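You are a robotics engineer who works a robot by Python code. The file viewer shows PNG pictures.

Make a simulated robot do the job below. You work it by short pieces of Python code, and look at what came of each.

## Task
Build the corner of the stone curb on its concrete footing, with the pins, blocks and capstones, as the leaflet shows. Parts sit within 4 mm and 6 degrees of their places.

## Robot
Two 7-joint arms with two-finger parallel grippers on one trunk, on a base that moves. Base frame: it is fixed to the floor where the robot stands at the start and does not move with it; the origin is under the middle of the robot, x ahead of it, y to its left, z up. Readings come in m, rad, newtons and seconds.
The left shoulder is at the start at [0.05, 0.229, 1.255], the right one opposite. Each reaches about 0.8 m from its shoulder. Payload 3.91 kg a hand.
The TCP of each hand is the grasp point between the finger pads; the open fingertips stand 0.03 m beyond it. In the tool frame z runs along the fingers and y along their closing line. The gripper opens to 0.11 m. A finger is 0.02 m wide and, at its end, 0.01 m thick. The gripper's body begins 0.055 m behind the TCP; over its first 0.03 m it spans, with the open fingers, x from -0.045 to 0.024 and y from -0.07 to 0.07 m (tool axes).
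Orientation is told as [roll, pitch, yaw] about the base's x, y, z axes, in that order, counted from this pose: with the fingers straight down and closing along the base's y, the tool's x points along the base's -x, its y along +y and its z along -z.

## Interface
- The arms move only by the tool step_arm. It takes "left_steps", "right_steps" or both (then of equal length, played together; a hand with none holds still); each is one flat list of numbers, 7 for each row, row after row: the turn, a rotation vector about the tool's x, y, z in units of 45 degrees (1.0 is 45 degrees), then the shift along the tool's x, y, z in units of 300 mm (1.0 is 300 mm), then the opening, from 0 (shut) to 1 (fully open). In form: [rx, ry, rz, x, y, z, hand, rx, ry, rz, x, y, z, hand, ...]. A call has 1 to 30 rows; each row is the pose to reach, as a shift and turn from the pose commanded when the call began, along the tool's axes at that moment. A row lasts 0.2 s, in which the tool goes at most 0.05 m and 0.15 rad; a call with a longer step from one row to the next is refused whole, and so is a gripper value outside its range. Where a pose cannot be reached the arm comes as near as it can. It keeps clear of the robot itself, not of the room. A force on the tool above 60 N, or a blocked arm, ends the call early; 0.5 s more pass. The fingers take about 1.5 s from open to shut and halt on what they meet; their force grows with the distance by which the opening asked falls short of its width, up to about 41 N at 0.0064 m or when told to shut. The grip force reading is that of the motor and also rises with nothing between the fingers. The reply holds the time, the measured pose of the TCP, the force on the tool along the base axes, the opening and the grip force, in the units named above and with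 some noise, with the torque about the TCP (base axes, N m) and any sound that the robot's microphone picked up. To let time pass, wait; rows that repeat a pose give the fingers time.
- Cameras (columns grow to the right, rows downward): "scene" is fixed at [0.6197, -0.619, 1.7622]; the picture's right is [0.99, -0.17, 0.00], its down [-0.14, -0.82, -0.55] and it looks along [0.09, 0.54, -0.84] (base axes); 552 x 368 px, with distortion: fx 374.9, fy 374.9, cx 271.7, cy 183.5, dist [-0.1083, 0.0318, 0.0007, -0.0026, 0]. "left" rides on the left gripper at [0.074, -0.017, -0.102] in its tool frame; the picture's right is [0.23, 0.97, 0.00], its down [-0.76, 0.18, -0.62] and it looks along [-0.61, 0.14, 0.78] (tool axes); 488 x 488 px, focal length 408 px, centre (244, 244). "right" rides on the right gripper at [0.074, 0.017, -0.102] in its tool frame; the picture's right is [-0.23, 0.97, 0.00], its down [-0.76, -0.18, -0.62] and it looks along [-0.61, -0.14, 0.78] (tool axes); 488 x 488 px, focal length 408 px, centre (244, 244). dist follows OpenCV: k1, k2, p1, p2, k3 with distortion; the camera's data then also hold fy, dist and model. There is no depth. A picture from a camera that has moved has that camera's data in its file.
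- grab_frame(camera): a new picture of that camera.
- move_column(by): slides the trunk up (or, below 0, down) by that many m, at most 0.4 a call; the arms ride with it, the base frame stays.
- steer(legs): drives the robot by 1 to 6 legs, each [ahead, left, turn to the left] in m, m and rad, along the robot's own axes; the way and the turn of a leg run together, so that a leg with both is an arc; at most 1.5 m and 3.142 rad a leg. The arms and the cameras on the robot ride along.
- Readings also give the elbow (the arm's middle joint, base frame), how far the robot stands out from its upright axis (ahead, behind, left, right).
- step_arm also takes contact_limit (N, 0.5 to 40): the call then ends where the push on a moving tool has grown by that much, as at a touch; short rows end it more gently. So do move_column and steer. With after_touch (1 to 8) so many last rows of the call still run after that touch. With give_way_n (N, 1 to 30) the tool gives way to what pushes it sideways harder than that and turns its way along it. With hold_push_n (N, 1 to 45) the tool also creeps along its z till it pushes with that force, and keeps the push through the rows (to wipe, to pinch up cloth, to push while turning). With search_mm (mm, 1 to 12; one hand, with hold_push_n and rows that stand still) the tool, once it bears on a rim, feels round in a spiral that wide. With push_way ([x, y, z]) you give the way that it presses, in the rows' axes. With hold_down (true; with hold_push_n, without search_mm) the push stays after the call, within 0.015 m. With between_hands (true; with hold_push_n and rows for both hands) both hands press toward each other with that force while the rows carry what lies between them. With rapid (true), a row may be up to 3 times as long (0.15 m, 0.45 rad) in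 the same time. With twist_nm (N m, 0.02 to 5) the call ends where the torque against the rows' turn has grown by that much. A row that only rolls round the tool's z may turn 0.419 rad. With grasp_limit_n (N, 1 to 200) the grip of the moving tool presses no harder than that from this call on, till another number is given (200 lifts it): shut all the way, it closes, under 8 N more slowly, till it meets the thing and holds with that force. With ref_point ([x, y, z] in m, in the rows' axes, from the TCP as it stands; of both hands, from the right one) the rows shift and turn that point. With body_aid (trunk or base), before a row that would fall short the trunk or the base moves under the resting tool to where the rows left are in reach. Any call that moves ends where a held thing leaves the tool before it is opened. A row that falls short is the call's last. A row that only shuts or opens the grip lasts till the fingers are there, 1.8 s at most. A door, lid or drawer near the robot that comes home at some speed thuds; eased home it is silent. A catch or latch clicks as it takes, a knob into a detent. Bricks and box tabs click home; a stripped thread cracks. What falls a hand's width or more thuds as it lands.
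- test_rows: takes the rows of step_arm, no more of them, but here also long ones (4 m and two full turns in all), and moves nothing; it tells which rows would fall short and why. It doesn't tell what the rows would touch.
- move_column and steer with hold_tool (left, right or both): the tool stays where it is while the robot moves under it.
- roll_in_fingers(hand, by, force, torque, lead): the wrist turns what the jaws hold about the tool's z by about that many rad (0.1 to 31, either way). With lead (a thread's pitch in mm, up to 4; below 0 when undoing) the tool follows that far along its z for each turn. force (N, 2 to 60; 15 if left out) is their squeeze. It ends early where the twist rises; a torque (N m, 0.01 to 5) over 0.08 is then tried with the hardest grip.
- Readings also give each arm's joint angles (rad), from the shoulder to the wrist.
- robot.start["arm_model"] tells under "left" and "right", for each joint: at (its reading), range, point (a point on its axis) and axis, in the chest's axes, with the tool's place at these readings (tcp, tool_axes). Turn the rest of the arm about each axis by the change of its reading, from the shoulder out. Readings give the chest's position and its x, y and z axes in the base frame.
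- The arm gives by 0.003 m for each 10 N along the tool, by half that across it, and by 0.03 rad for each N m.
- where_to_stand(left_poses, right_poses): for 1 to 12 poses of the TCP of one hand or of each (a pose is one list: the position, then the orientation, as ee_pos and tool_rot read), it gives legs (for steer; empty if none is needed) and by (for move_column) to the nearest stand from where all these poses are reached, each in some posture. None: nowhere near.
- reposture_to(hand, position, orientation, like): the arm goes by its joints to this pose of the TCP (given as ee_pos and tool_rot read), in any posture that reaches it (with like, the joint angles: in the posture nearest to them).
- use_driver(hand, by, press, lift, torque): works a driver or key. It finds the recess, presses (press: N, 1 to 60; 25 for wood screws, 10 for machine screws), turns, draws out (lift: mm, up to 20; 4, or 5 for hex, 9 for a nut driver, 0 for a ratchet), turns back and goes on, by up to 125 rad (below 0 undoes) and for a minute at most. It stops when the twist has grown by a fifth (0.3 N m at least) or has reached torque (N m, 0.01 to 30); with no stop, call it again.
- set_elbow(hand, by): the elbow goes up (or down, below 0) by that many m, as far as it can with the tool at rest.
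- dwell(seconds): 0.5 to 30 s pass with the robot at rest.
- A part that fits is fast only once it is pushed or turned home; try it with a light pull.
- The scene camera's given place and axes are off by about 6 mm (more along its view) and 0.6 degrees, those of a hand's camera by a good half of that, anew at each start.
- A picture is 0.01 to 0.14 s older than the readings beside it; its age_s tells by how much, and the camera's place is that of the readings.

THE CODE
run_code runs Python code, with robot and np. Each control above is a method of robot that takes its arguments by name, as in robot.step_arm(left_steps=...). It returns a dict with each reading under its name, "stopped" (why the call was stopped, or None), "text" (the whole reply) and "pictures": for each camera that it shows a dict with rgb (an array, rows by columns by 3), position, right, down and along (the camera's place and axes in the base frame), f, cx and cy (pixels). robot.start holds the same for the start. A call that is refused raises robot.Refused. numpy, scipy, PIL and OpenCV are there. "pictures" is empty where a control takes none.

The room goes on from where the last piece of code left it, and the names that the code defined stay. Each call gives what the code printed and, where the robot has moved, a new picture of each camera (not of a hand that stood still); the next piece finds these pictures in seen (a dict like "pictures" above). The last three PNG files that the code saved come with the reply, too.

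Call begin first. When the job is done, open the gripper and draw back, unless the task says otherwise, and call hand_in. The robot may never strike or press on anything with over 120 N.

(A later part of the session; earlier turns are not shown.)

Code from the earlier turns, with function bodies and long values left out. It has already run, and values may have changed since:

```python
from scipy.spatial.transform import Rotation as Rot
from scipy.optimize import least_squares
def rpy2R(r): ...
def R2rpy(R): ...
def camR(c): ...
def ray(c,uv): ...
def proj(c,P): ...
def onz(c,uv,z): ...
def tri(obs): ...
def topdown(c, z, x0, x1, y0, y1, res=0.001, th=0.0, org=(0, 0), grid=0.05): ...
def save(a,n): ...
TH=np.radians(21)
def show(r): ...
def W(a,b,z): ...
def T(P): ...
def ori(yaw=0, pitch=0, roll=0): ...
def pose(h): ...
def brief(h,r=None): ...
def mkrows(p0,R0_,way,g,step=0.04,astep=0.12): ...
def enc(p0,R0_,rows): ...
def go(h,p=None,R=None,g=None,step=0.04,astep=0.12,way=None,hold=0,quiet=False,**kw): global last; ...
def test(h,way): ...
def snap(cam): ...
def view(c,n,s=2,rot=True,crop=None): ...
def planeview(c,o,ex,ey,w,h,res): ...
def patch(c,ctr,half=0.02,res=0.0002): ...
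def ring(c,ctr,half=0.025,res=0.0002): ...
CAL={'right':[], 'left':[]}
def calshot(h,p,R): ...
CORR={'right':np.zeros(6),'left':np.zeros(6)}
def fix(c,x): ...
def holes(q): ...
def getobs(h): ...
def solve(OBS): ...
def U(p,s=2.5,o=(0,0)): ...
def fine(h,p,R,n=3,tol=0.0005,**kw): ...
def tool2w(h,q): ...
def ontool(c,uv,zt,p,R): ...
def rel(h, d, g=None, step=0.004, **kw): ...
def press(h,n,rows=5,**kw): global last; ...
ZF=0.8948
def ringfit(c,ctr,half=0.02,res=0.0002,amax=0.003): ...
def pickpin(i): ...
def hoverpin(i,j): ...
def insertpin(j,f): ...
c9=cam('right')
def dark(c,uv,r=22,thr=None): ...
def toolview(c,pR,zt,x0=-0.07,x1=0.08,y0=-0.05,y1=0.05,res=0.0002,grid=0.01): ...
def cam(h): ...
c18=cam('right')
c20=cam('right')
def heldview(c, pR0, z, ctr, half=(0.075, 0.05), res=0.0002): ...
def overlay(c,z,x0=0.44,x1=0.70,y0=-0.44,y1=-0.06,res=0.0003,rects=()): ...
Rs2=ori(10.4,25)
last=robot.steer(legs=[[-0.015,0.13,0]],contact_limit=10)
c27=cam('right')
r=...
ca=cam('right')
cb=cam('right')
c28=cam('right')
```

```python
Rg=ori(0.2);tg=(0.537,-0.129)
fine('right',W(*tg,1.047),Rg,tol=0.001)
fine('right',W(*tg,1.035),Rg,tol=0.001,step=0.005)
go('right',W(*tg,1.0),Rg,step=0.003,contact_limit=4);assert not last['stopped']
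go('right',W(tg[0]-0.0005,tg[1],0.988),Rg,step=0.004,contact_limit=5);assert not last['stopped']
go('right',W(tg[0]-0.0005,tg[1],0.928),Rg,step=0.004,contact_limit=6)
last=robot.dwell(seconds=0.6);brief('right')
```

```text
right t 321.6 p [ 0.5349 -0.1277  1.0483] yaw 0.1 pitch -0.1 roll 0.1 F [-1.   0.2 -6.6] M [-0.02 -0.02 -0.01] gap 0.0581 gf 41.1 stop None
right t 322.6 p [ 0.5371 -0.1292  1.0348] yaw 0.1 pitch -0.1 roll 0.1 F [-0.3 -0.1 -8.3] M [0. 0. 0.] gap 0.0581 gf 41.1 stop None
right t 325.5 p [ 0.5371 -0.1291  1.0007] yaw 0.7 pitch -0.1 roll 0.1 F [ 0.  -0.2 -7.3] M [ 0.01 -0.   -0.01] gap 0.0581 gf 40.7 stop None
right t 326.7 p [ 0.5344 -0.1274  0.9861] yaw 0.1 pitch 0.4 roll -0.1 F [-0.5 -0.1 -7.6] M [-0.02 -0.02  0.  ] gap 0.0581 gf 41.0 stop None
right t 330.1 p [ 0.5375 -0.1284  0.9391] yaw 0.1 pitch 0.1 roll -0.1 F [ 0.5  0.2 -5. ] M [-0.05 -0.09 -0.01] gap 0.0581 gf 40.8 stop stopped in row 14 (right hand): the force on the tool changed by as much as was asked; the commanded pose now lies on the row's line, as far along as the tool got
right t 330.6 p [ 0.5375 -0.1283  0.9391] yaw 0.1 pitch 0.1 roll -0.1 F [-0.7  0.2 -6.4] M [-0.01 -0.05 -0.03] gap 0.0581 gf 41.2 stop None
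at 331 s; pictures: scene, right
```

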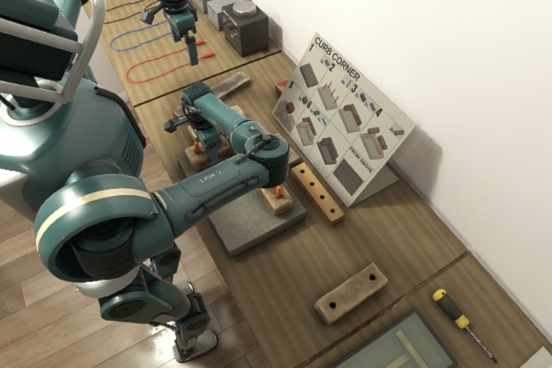

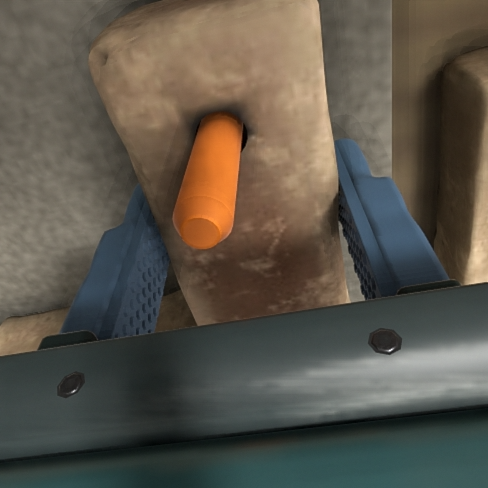

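```python
rel('right',(0,0,-0.0015))
go('right',g=0.75,hold=1)
rel('right',(0,0,0.12),step=0.02)
go('right',W(0.53,-0.15,1.13),ori(0,-5),g=1.0)
c29=cam('right')
R1=[(0.626,-0.1875,0.058,0.178),(0.626,-0.3375,0.058,0.118),(0.536,-0.1278,0.118,0.058)]
save(overlay(c29,0.9395,rects=R1),'a.png');view(c29,'b.png',2.5,False,crop=(0,0,488,340))
go('right',W(0.56,-0.30,1.12),ori(0,0))
c30=cam('right');view(c30,'c.png',2.5,False,crop=(0,0,488,340))
```

```text
right t 331.1 p [ 0.5377 -0.1283  0.9391] yaw 0.1 pitch 0.1 roll -0.1 F [-0.8 -0.6 -0.4] M [ 0.12 -0.02  0.02] gap 0.0581 gf 40.5 stop None
right t 332.5 p [ 0.5378 -0.1284  0.9391] yaw 0.1 pitch 0.1 roll -0.1 F [0.3 0.3 0.9] M [-0.02 -0.    0.  ] gap 0.0823 gf 0.1 stop None
right t 334.1 p [ 0.5369 -0.1295  1.0585] yaw 0.1 pitch 0.1 roll 0.1 F [0.6 0.6 0.8] M [ 0.02  0.   -0.02] gap 0.0823 gf 0.0 stop None
right t 335.0 p [ 0.53   -0.1476  1.1306] yaw 0.1 pitch -5.4 roll 0.1 F [-0.3  0.3 -0.3] M [-0.04 -0.03 -0.03] gap 0.1097 gf 0.0 stop None
right t 336.2 p [ 0.56   -0.3047  1.1163] yaw 0.1 pitch 0.2 roll -0.2 F [0.2 0.5 0.4] M [-0.02 -0.02 -0.02] gap 0.1097 gf 0.0 stop None
at 336 s; pictures: scene, right, a.png, b.png, c.png
```

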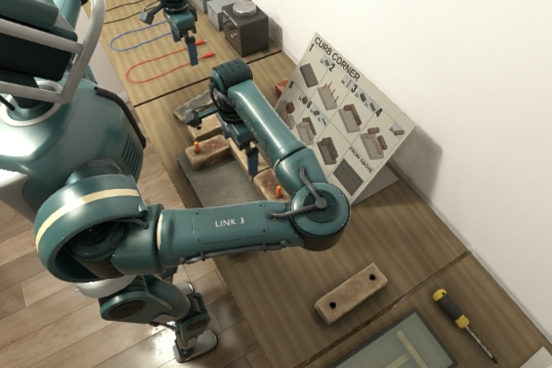

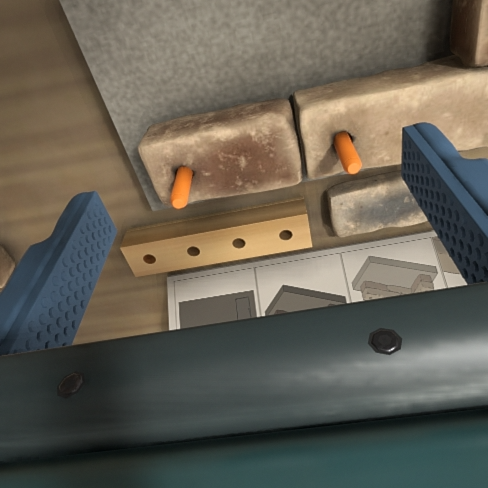

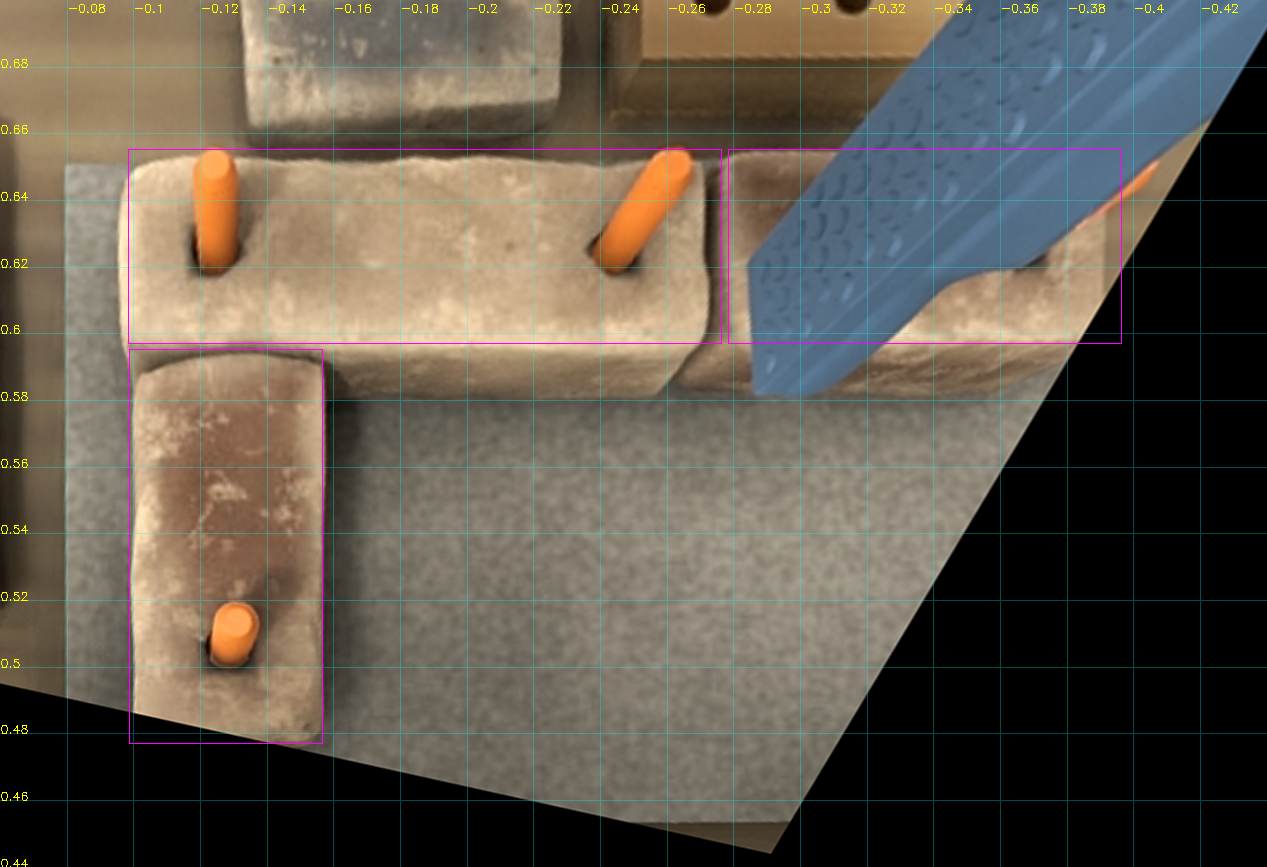

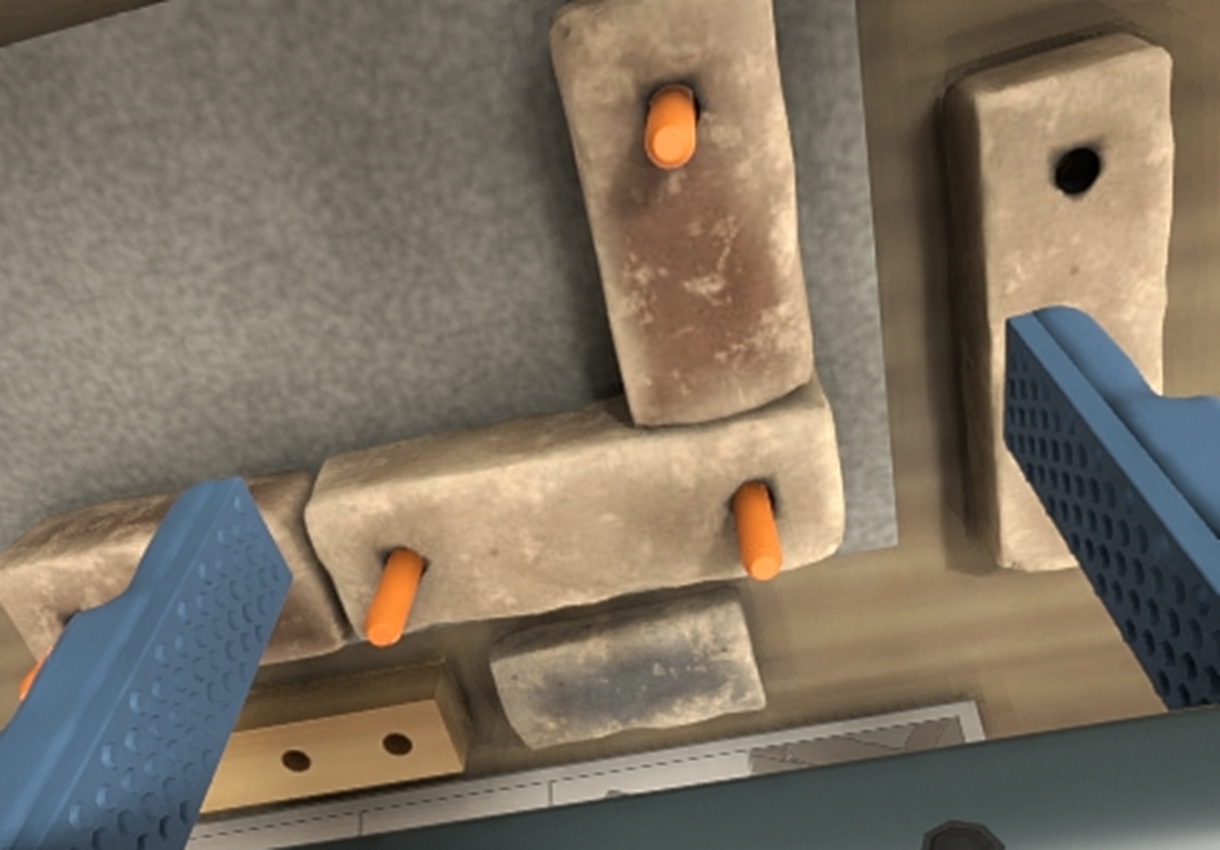

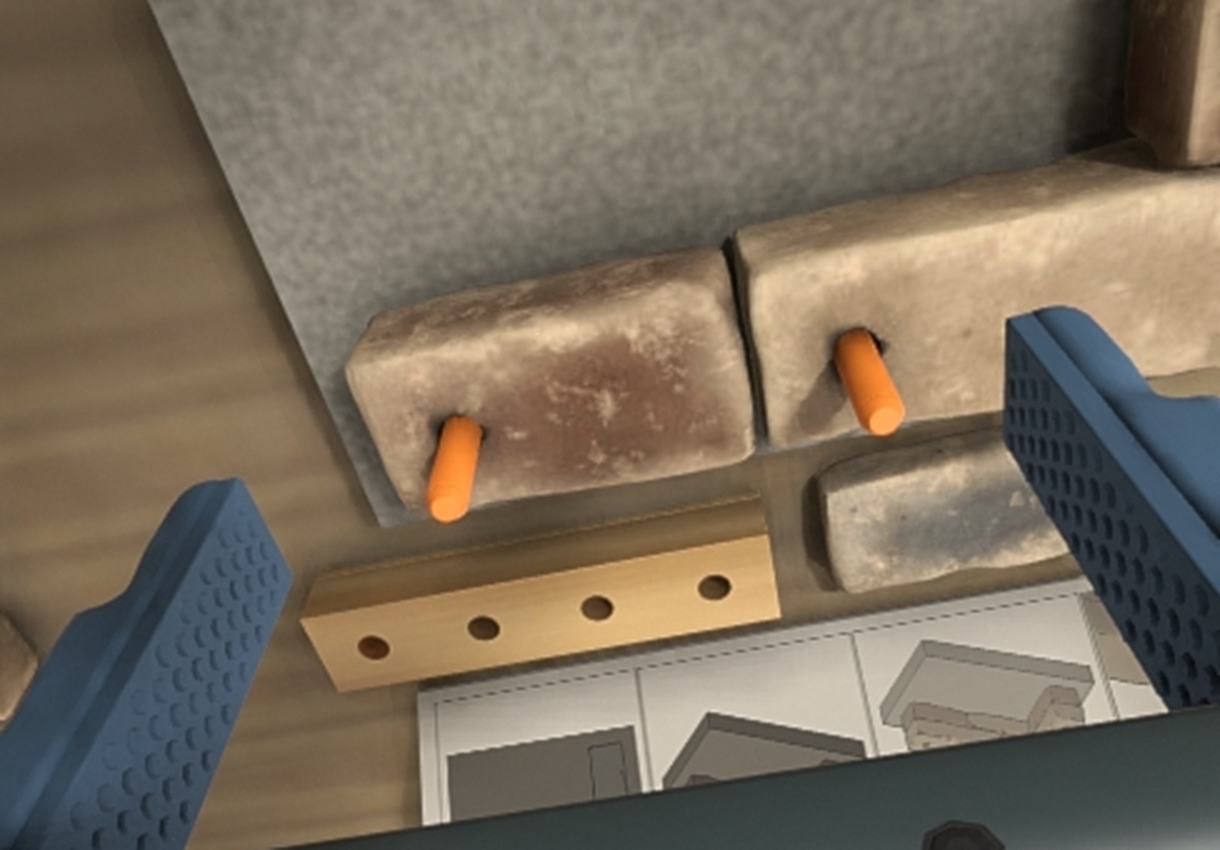

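```python
for nm,c,uv in[('H0',c29,(669,146)),('H1',c29,(765,567)),('H2',c29,(382,632)),('H2',c30,(883,421)),('H3',c30,(447,508))]:
    print(nm,T(onz(c,U(uv),0.981)))
print('corner BL',T(onz(c29,U((898,545)),ZF)),'BR',T(onz(c30,U((382,526)),ZF)),T(onz(c9,U((390,549)),ZF)),T(onz(c20,U((387,404)),ZF)))
print('left edge',T(onz(c29,U((855,2)),ZF)),'near edge',T(onz(c29,U((2,46)),ZF)),T(onz(c29,U((165,1)),ZF)))
print('right edge',T(onz(c30,U((150,2)),ZF)),T(onz(c9,U((151,2)),ZF)))
print(T(onz(c28,U((847,52)),ZF)))
```

```text
H0 [ 0.5075 -0.1309  0.981 ]
H1 [ 0.625  -0.1246  0.981 ]
H2 [ 0.6243 -0.2431  0.981 ]
H2 [ 0.6252 -0.2474  0.981 ]
H3 [ 0.6266 -0.3666  0.981 ]
corner BL [ 0.6788 -0.0718  0.8948] BR [ 0.6807 -0.4225  0.8948] [ 0.6804 -0.4218  0.8948] [ 0.6807 -0.4203  0.8948]
left edge [ 0.4951 -0.072   0.8948] near edge [ 0.4516 -0.3211  0.8948] [ 0.4516 -0.2678  0.8948]
right edge [ 0.5022 -0.4231  0.8948] [ 0.4909 -0.422   0.8948]
[ 0.5053 -0.1259  0.8948]
at 336 s; pictures: none, as the robot has not moved
```

```python
ctr=np.array([0.6578,-0.6591]);yw=2.8
r=test('right',[(W(0.62,-0.66,1.05),ori(yw)),(W(*ctr,0.96),ori(yw)),(W(*ctr,0.89),ori(yw)),(W(*ctr,1.05),ori(yw)),(W(0.626,-0.307,1.05),ori(-90)),(W(0.626,-0.307,0.98),ori(-90))])
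assert 'every row' in r['text']
go('right',way=[(W(0.60,-0.5,1.1),ori(yw)),(W(0.63,-0.66,1.05),ori(yw))])
fine('right',W(0.635,-0.6605,0.98),ori(yw),tol=0.002,n=2)
c31=cam('right')
a1=dark(c31,proj(c31,W(0.5981,-0.662,0.895))[0],28);a2=dark(c31,proj(c31,W(0.7174,-0.6562,0.895))[0])
q1,q2=T(onz(c31,a1,0.8945)),T(onz(c31,a2,0.8945));print(a1,a2,q1,q2,np.linalg.norm(q2-q1),np.degrees(np.arctan2(*(q2-q1)[[1,0]])))
```

```text
every row is in reach
right t 338.7 p [ 0.6309 -0.6563  1.0532] yaw 2.4 pitch -0.4 roll 0.1 F [-0.3 -0.3 -0.3] M [ 0.01 -0.    0.  ] gap 0.1097 gf 0.2 stop None
right t 340.4 p [ 0.6342 -0.6614  0.9793] yaw 2.8 pitch 0.1 roll 0.4 F [-0.5  0.5  0.3] M [0.05 0.01 0.  ] gap 0.1097 gf 0.0 stop None
[226.81    41.2329] [275.1519 254.1567] [ 0.5984 -0.6609  0.8945] [ 0.7183 -0.6555  0.8945] 0.1199980881073761 2.6051092536428184
at 340 s; pictures: scene, right
```

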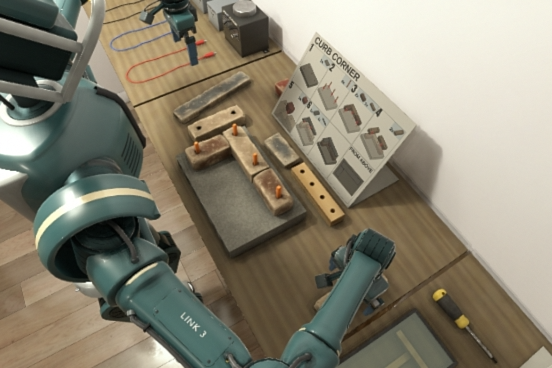

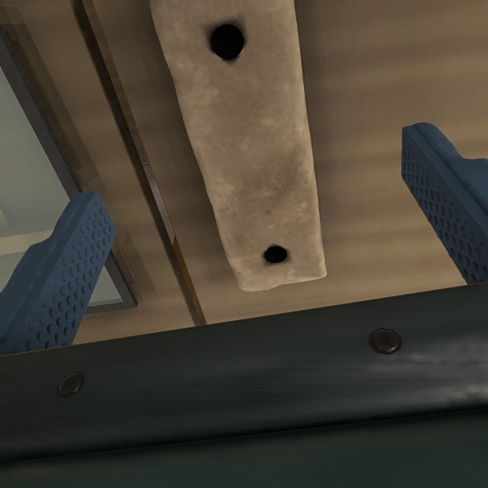

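```python
ctr=np.array([0.6575,-0.6595]);yw=2.7
fine('right',W(*ctr,0.94),ori(yw),tol=0.0015,n=2,step=0.02)
go('right',W(*ctr,0.892),ori(yw),step=0.012,contact_limit=4);assert not last['stopped']
ca=cam('right')
go('right',g=0.0,hold=2);assert 0.055<last['right_finger_gap']<0.062
rel('right',(0,0,0.03),step=0.008)
cb=cam('right')
save(np.hstack([toolview(c,c['pR'],-0.001) for c in(ca,cb)]),'a.png');print(T(ca['pR'][0]))
go('right',way=[(W(*ctr,1.06),ori(yw)),(W(0.61,-0.45,1.06),ori(-60)),(W(0.572,-0.36,1.06),ori(-90))],step=0.025,astep=0.08)
fine('right',W(0.568,-0.385,1.045),ori(-90),tol=0.0015,n=2)
c32=cam('right');view(c32,'b.png',2.5,False,crop=(0,0,488,340))
fine('right',W(0.568,-0.265,1.045),ori(-90),tol=0.0015,n=2)
c33=cam('right');view(c33,'c.png',2.5,False,crop=(0,0,488,340))
print(proj(c32,W(0.626,-0.367,0.981))*2.5,proj(c33,W(0.626,-0.247,0.981))*2.5)
```

```text
right t 342.0 p [ 0.6562 -0.6596  0.9397] yaw 2.3 pitch 0.3 roll -0.3 F [ 0.5 -0.5  0.9] M [0.03 0.03 0.01] gap 0.1097 gf 0.2 stop None
right t 344.3 p [ 0.6585 -0.6599  0.889 ] yaw 2.9 pitch -0.1 roll 0.1 F [ 0.5 -0.2  0.2] M [-0.01 -0.01  0.01] gap 0.1097 gf 0.0 stop None
right t 345.9 p [ 0.6585 -0.6597  0.889 ] yaw 2.9 pitch -0.1 roll 0.1 F [ 0.6 -0.2  0.7] M [0.01 0.01 0.01] gap 0.0587 gf 40.4 stop None
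right t 347.1 p [ 0.6588 -0.6593  0.9205] yaw 2.8 pitch -0.2 roll 0.1 F [ 0.6 -0.2 -9.5] M [ 0.02 -0.02 -0.01] gap 0.0587 gf 40.9 stop None
[ 0.6579 -0.6601  0.8895]
right t 353.0 p [ 0.5706 -0.3597  1.0595] yaw -89.6 pitch -0.2 roll 0.3 F [-0.6  0.4 -9.6] M [-0.05 -0.    0.02] gap 0.0587 gf 40.9 stop None
right t 354.4 p [ 0.5669 -0.3866  1.0449] yaw -90.2 pitch 0.2 roll -0.1 F [  0.7  -0.3 -10.2] M [ 0.    0.03 -0.02] gap 0.0587 gf 41.1 stop None
right t 356.5 p [ 0.5668 -0.2656  1.0455] yaw -90.3 pitch 0.2 roll -0.1 F [ -0.    0.4 -10.2] M [-0.03  0.   -0.03] gap 0.0587 gf 41.2 stop None
[[961.2161 154.26  ]] [[970.5867 162.0007]]
at 357 s; pictures: scene, right, a.png, b.png, c.png
```

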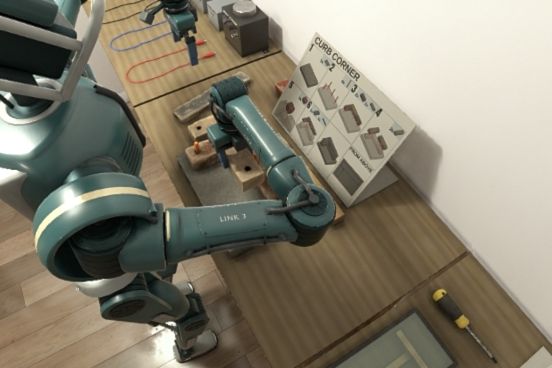

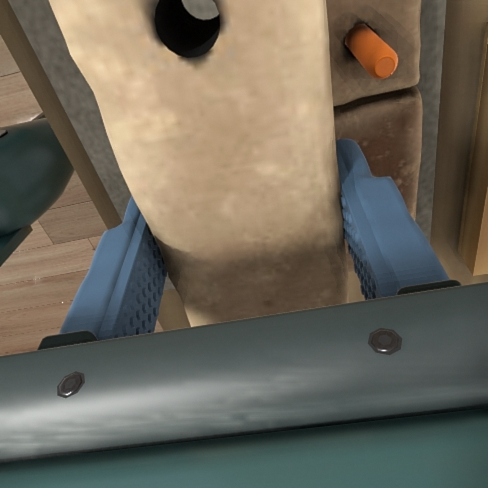

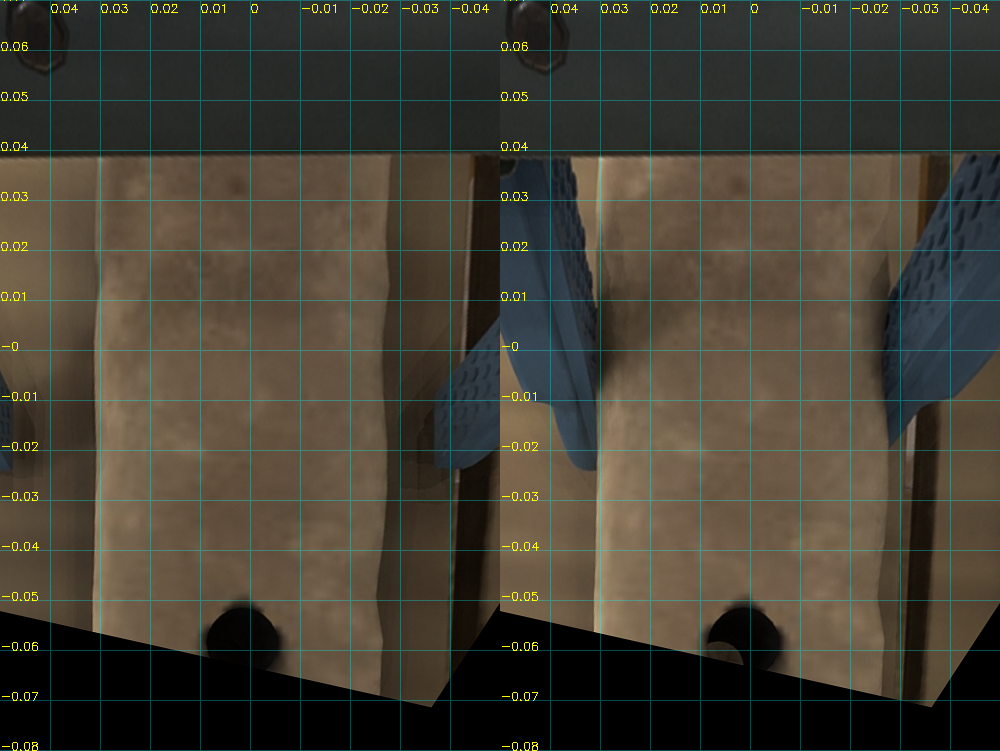

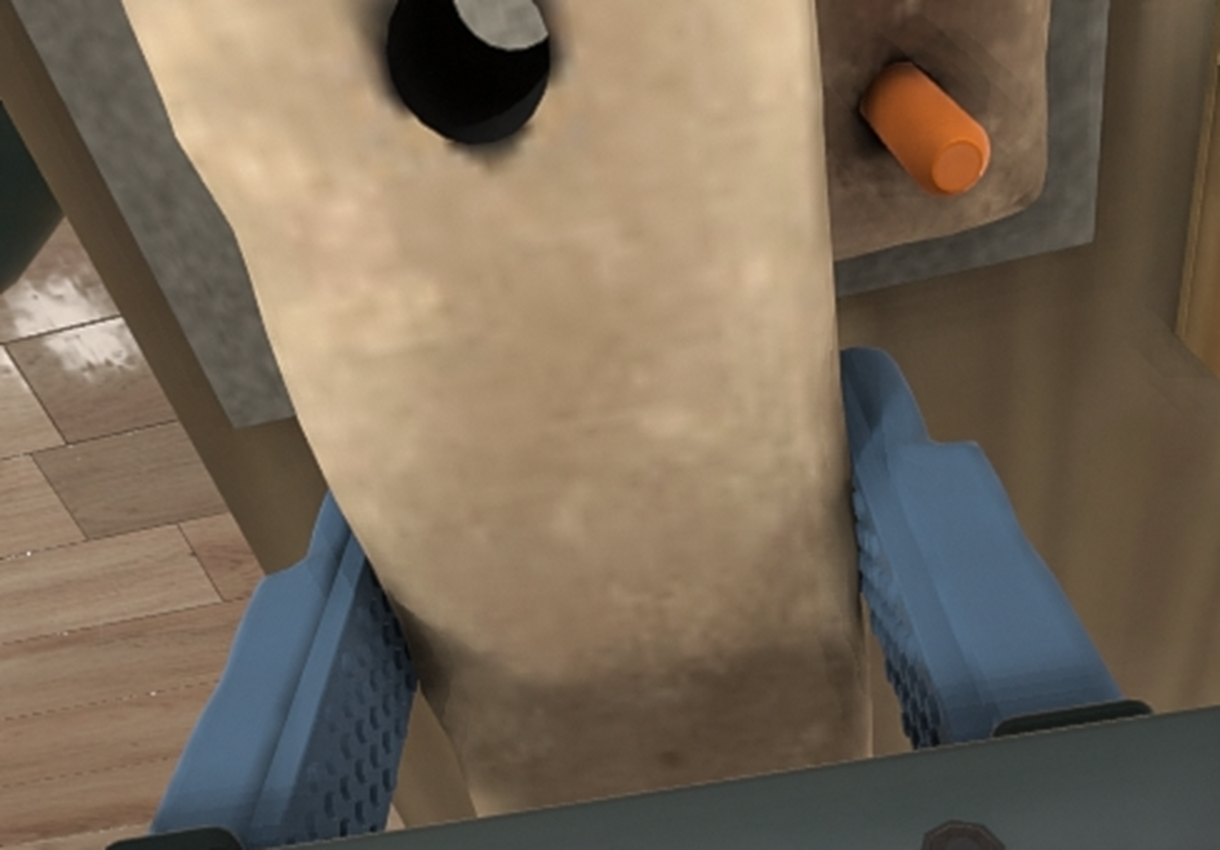

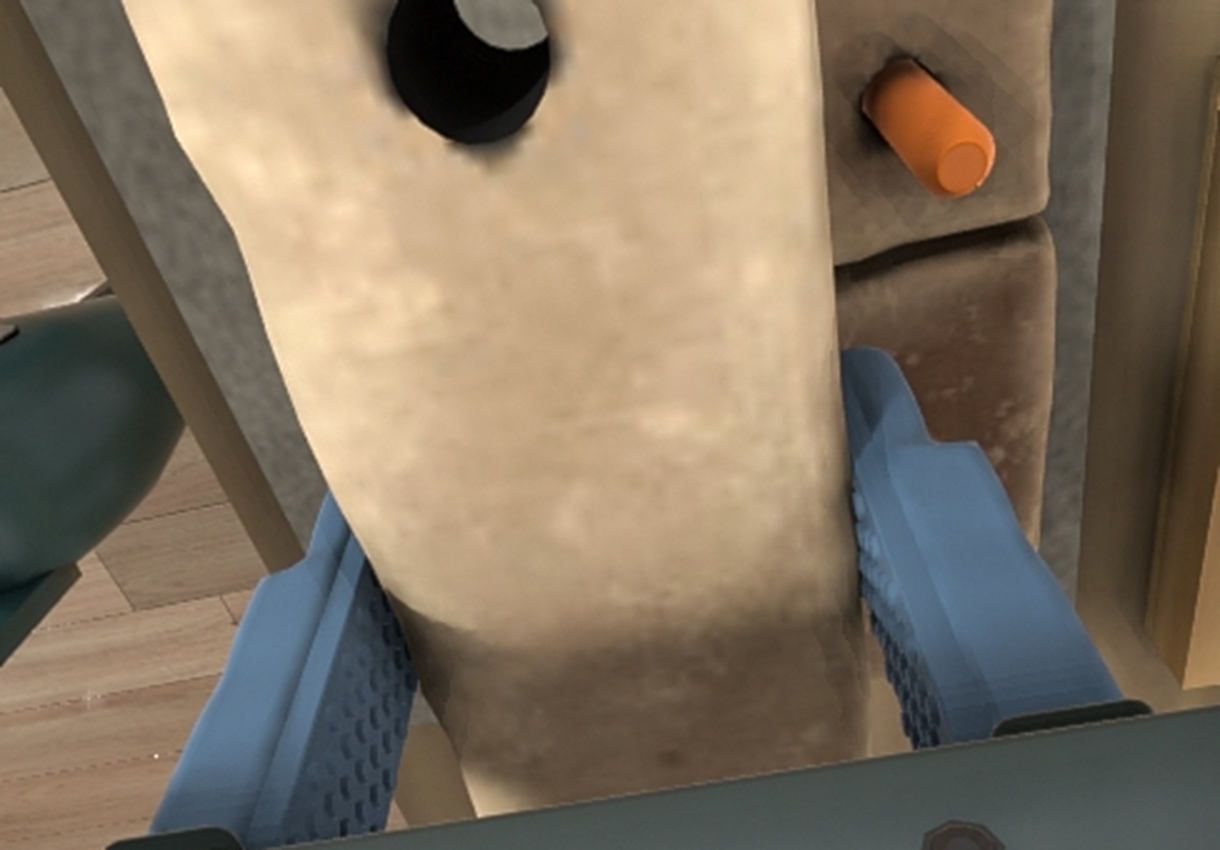

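```python
p3,p2=T(onz(c32,U((958,165)),0.981)),T(onz(c33,U((963,168)),0.981));print(p2,p3)
hn=ontool(c33,U((469,51)),-0.005,*c33['pR']);print(hn)
Rg=ori(-89.7);mid=(p2+p3)/2
tg=(mid[0]-hn[1],mid[1]+0.06-hn[0]);print(tg)
fine('right',W(*tg,1.045),Rg,tol=0.001)
fine('right',W(*tg,1.031),Rg,tol=0.001,step=0.005)
go('right',W(*tg,1.0),Rg,step=0.003,contact_limit=4);assert not last['stopped']
rel('right',(0,0,-0.032),step=0.004,contact_limit=8)
last=robot.dwell(seconds=0.6);brief('right')
```

```text
[ 0.6247 -0.2475  0.981 ] [ 0.6254 -0.3683  0.981 ]
[ 0.0596  0.0022 -0.005 ]
(np.float64(0.6228588090556233), np.float64(-0.30746094135763785))
right t 358.9 p [ 0.6204 -0.3076  1.0459] yaw -89.9 pitch -0.1 roll -0.2 F [  0.4   0.4 -10.1] M [ 0.03 -0.02 -0.02] gap 0.0587 gf 41.1 stop None
right t 361.4 p [ 0.6247 -0.3067  1.0307] yaw -89.8 pitch -0.1 roll -0.4 F [-0.2 -0.2 -9.8] M [-0.05  0.02  0.04] gap 0.0587 gf 40.6 stop None
right t 363.2 p [ 0.6217 -0.3073  1.0197] yaw -89.7 pitch -0.2 roll 0.2 F [-0.7 -0.2 -8.8] M [ 0.02 -0.03 -0.02] gap 0.0587 gf 41.4 stop stopped in row 6 (right hand): the force on the tool changed by as much as was asked; the commanded pose now lies on the row's line, as far along as the tool got
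Traceback (most recent call last):
  File "code55", line 8, in <module>
    go('right',W(*tg,1.0),Rg,step=0.003,contact_limit=4);assert not last['stopped']
                                                                ^^^^^^^^^^^^^^^^^^^
AssertionError
at 363 s; pictures: scene, right
```

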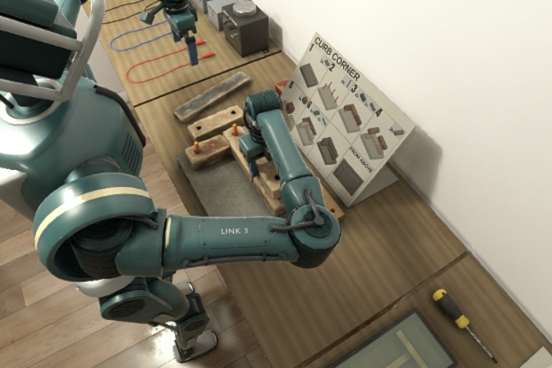

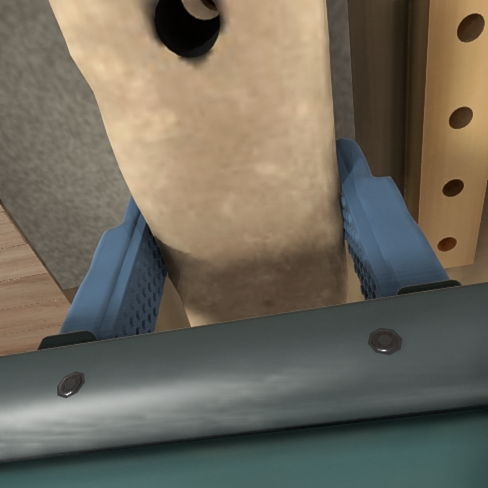

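```python
c34=cam('right')
def holeview(c,zt,n):
    a=toolview(c,c['pR'],zt,0.04,0.08,-0.02,0.02,0.00005,0.002)
    save(np.clip((a/255.)**0.5*255,0,255).astype(np.uint8),n)
holeview(c34,0.0395,'a.png');holeview(c18,0.0505,'b.png')
```

```text
at 363 s; pictures: a.png, b.png
```

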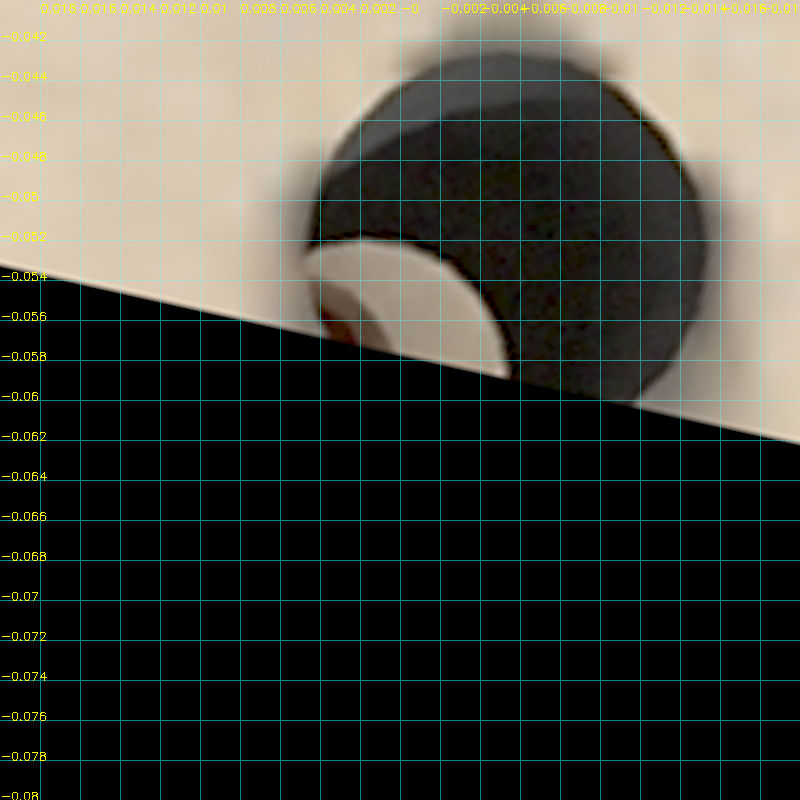

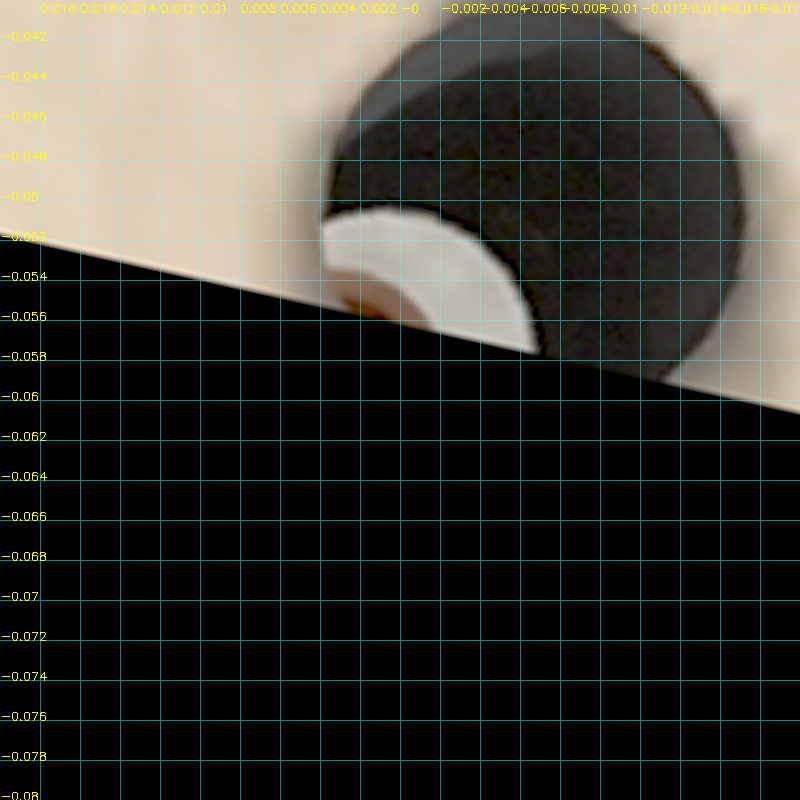

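```python
rel('right',(0,0,0.005))
rel('right',(0.0035,0,0),hold=2)
c35=cam('right');holeview(c35,pose('right')[0][2]-0.981,'a.png')
```

```text
right t 364.1 p [ 0.6207 -0.3059  1.0246] yaw -89.7 pitch 0.3 roll -0.0 F [ -0.4   0.1 -10.4] M [-0.03 -0.01 -0.03] gap 0.0587 gf 41.0 stop None
right t 364.8 p [ 0.6255 -0.3065  1.0258] yaw -89.8 pitch 0.3 roll 0.0 F [-0.4 -0.  -9.9] M [-0.02  0.02  0.  ] gap 0.0587 gf 41.2 stop None
at 365 s; pictures: scene, right, a.png
```

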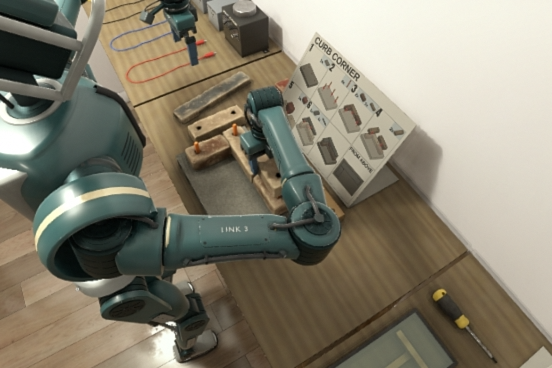

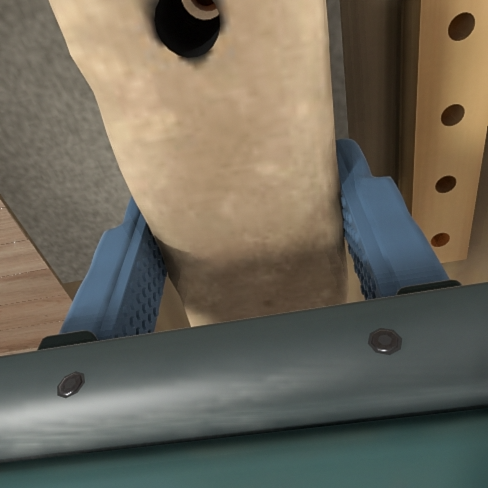

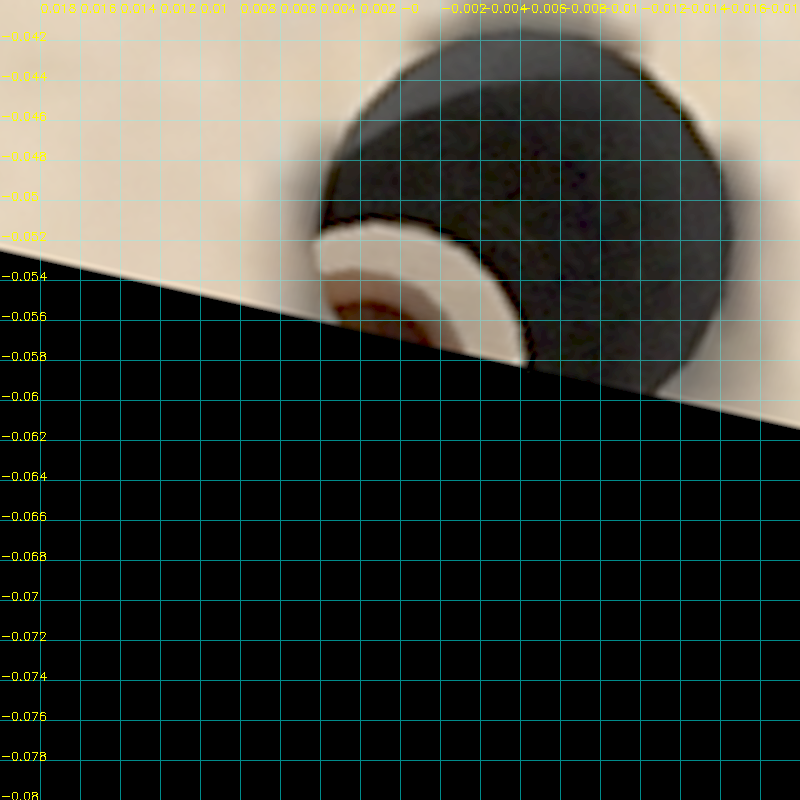

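```python
rel('right',(0,0,-0.024),step=0.003,contact_limit=5);assert not last['stopped']
rel('right',(0,0,-0.032),step=0.004,contact_limit=8)
last=robot.dwell(seconds=0.6);brief('right')
```

```text
right t 367.0 p [ 0.6248 -0.3067  1.002 ] yaw -89.7 pitch 0.2 roll 0.0 F [  0.4   0.5 -10.6] M [ 0.03 -0.02  0.01] gap 0.0587 gf 40.6 stop None
right t 369.2 p [ 0.6259 -0.3075  0.9785] yaw -89.7 pitch -0.1 roll 0.1 F [ 0.6 -1.2 -7.7] M [-0.2  -0.14  0.02] gap 0.0587 gf 41.0 stop stopped in row 9 (right hand): the force on the tool changed by as much as was asked; the commanded pose now lies on the row's line, as far along as the tool got
right t 369.8 p [ 0.6259 -0.3075  0.9785] yaw -89.7 pitch -0.1 roll 0.1 F [ 0.3  0.4 -9.3] M [ 0.14 -0.06  0.09] gap 0.0587 gf 41.0 stop None
at 370 s; pictures: scene, right
```

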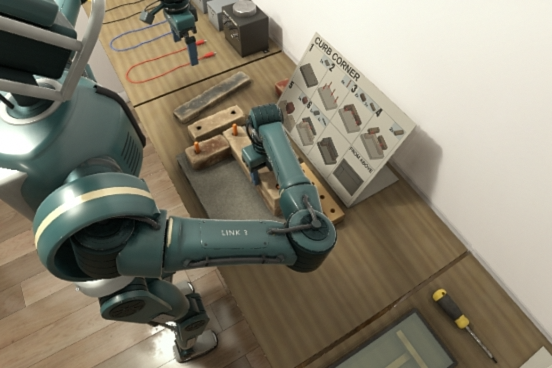

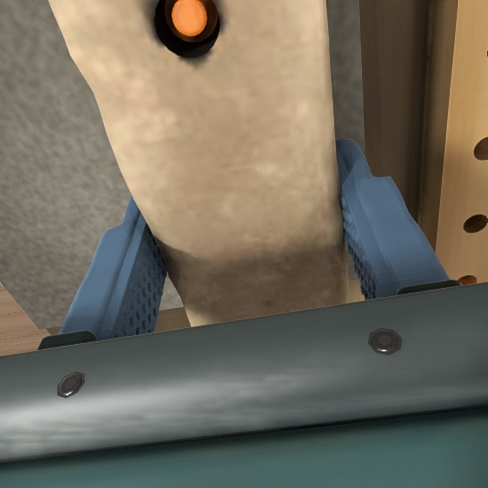

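```python
rel('right',(0,0,-0.002))
go('right',g=0.8,hold=1)
rel('right',(0,0,0.11),step=0.02)
go('left',W(0.55,0.22,1.15),ori(0,0))
go('right',W(0.60,-0.22,1.12),ori(0,0),g=1.0)
c36=cam('right')
R2=[(0.626,-0.307,0.058,0.178),(0.566,-0.127,0.178,0.058),(0.626,-0.187,0.058,0.058)]
save(overlay(c36,0.984,rects=R2),'a.png')
q1=T(onz(c29,dark(c29,U((1077,170))),0.8945));print(q1)
test('right',[(W(0.58,-0.008,1.08),ori()),(W(0.615,-0.005,0.96),ori()),(W(0.615,-0.005,0.89),ori()),(W(0.615,-0.005,1.05),ori()),(W(0.566,-0.127,1.05),ori()),(W(0.566,-0.127,0.98),ori())])
```

```text
right t 370.1 p [ 0.6258 -0.3075  0.9785] yaw -89.7 pitch -0.1 roll 0.1 F [ 1.5 -0.4 -6.2] M [0.   0.09 0.05] gap 0.0587 gf 41.1 stop None
right t 371.5 p [ 0.6258 -0.3074  0.9785] yaw -89.7 pitch -0.1 roll 0.1 F [ 0.7  0.1 -0.2] M [-0.   -0.01 -0.02] gap 0.0885 gf 0.1 stop None
right t 373.2 p [ 0.6237 -0.3053  1.0911] yaw -89.7 pitch -0.1 roll 0.1 F [ 0.6  0.3 -0.7] M [ 0.01  0.01 -0.01] gap 0.0885 gf 0.1 stop None
left t 374.7 p [0.5515 0.2216 1.1501] yaw -0.1 pitch 0.1 roll -0.2 F [-0.  -0.9  0.3] M [-0.   -0.01  0.  ] gap 0.1098 gf 0.1 stop None
right t 377.9 p [ 0.6015 -0.2207  1.1166] yaw 0.0 pitch -0.1 roll -0.2 F [-0.3  0.2  1.1] M [-0.01  0.03 -0.02] gap 0.11 gf 0.1 stop None
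[ 0.5551 -0.0087  0.8945]
right hand would fall short: row 1, 2, 3, 4 (row 1: joint 2 at its end (1 is at the shoulder); short by 0.033 m and 0.0 rad; another posture of the arm reaches the last pose; with body_aid the robot looks for a place from which the rows are in reach)
at 378 s; pictures: scene, right, left, a.png
```

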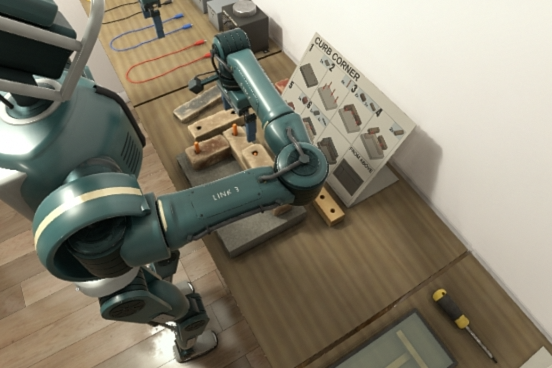

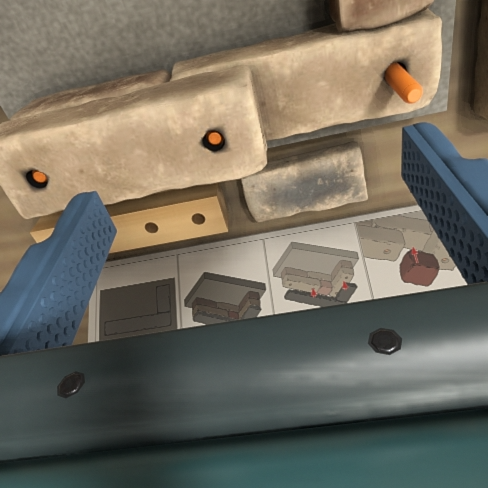

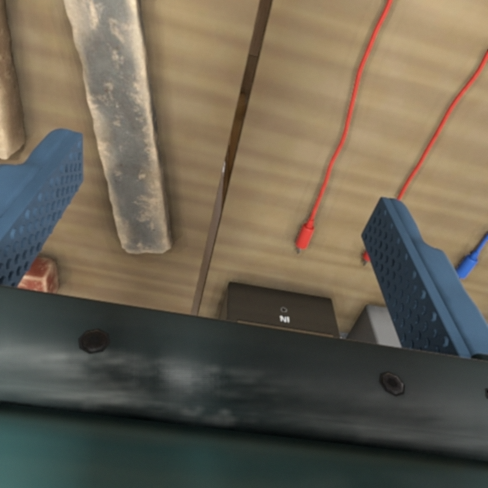

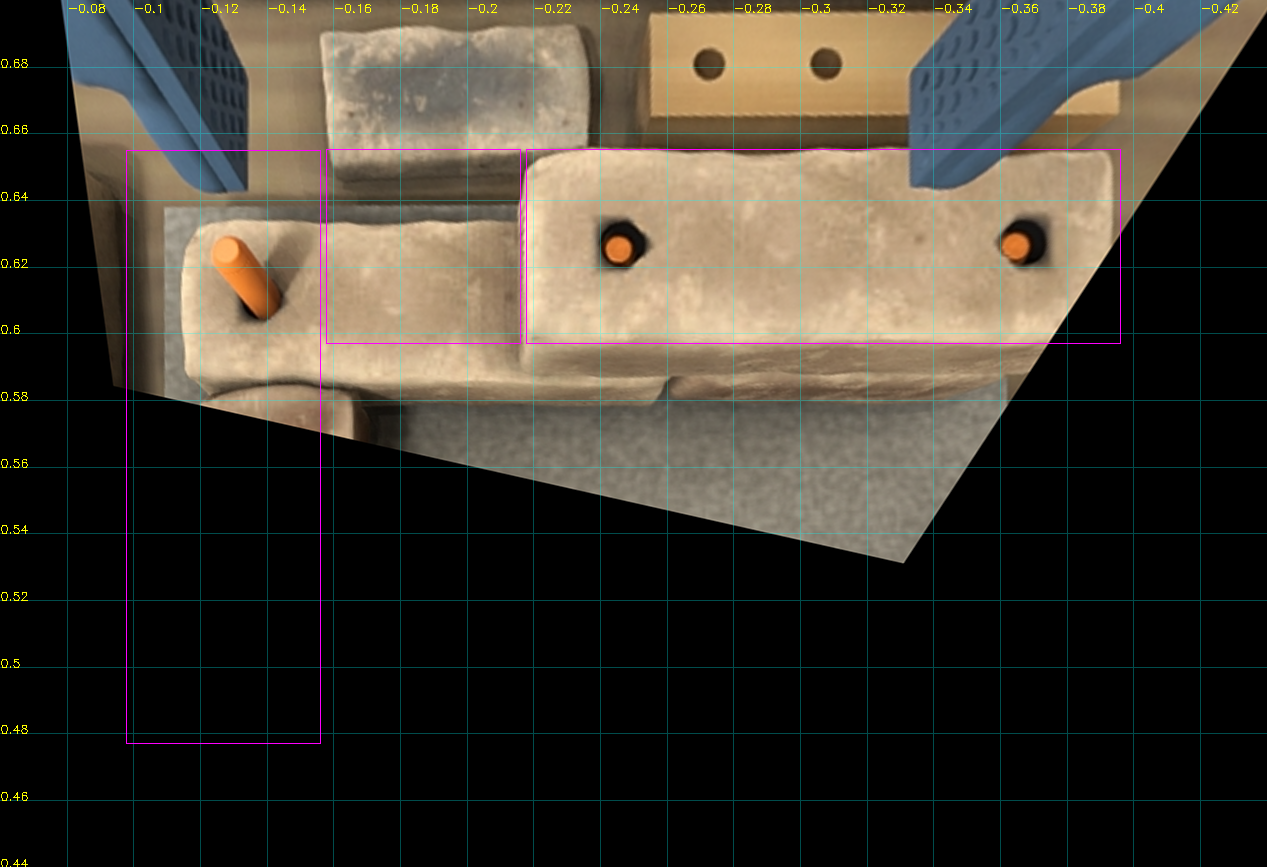

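```python
HN=np.array([[0.506,-0.127,ZF],[0.626,-0.127,ZF],[0.626,-0.247,ZF],[0.626,-0.367,ZF]])
OL=getobs('left')
def res(x):
    r=[]
    for h,k,i,uv in OL: r+=list(proj(fix(CAL[h][k],x[:6]),W(*(HN[i]+x[6:9])))[0]-uv)
    return np.r_[r,x[:3]/0.003*0.7,x[3:6]/0.005*0.7,x[6:9]/0.001]
s=least_squares(res,np.zeros(9),x_scale=0.001);print(s.x,np.std(s.fun))
CORR['left']=s.x[:6]
def fine(h,p,R,n=3,tol=0.001,**kw):
    for i in range(n):
        q,Rq=pose(h)
        if i==0: go(h,p,R,quiet=True,hold=1,**kw)
        else: go(h,q+0.6*(p-q),Rq@Rot.from_rotvec(0.6*Rot.from_matrix(Rq.T@R).as_rotvec()).as_matrix(),quiet=True,hold=1,**kw)
        q,Rq=pose(h)
        if last['stopped'] or (np.linalg.norm(q-p)<tol and Rot.from_matrix(Rq.T@R).magnitude()<0.007): break
    brief(h)
go('right',W(0.55,-0.58,1.12),ori(0,0))
go('left',W(0.58,-0.008,1.08),ori(0,0))
fine('left',W(0.592,-0.007,0.985),ori(0),tol=0.002,n=2)
c37=cam('left')
a1=dark(c37,proj(c37,W(0.555,-0.0087,0.895))[0],28);a2=dark(c37,proj(c37,W(0.675,-0.005,0.895))[0])
q1,q2=T(onz(c37,a1,0.8945)),T(onz(c37,a2,0.8945));print(a1,a2,q1,q2,np.linalg.norm(q2-q1),np.degrees(np.arctan2(*(q2-q1)[[1,0]])))
save(topdown(c37,0.8945,0.50,0.74,-0.10,0.12,0.0003,TH,grid=0.01),'a.png')
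```

```text
[ 0.0045 -0.0001 -0.0052 -0.0046  0.0013  0.0011 -0.0018 -0.      0.0012] 1.0263124682863285
right t 380.4 p [ 0.5459 -0.5778  1.121 ] yaw -0.0 pitch 0.1 roll 0.1 F [-0.7  0.3  0.8] M [-0.02  0.02 -0.03] gap 0.11 gf 0.0 stop None
left t 382.2 p [ 0.5795 -0.0094  1.0817] yaw 0.0 pitch -0.1 roll 0.2 F [ 0.   0.3 -0.9] M [-0.02 -0.03  0.03] gap 0.1098 gf 0.0 stop None
left t 384.0 p [ 0.594  -0.0083  0.9856] yaw -0.1 pitch 0.2 roll -0.1 F [ 0.  -0.4  0.9] M [-0.03  0.01  0.  ] gap 0.1098 gf 0.0 stop None
[251.9888  43.8636] [212.5796 250.5471] [ 0.554  -0.0093  0.8945] [ 0.6749 -0.0051  0.8945] 0.12097674692794286 1.9616347072823779
at 384 s; pictures: scene, right, left, a.png
```

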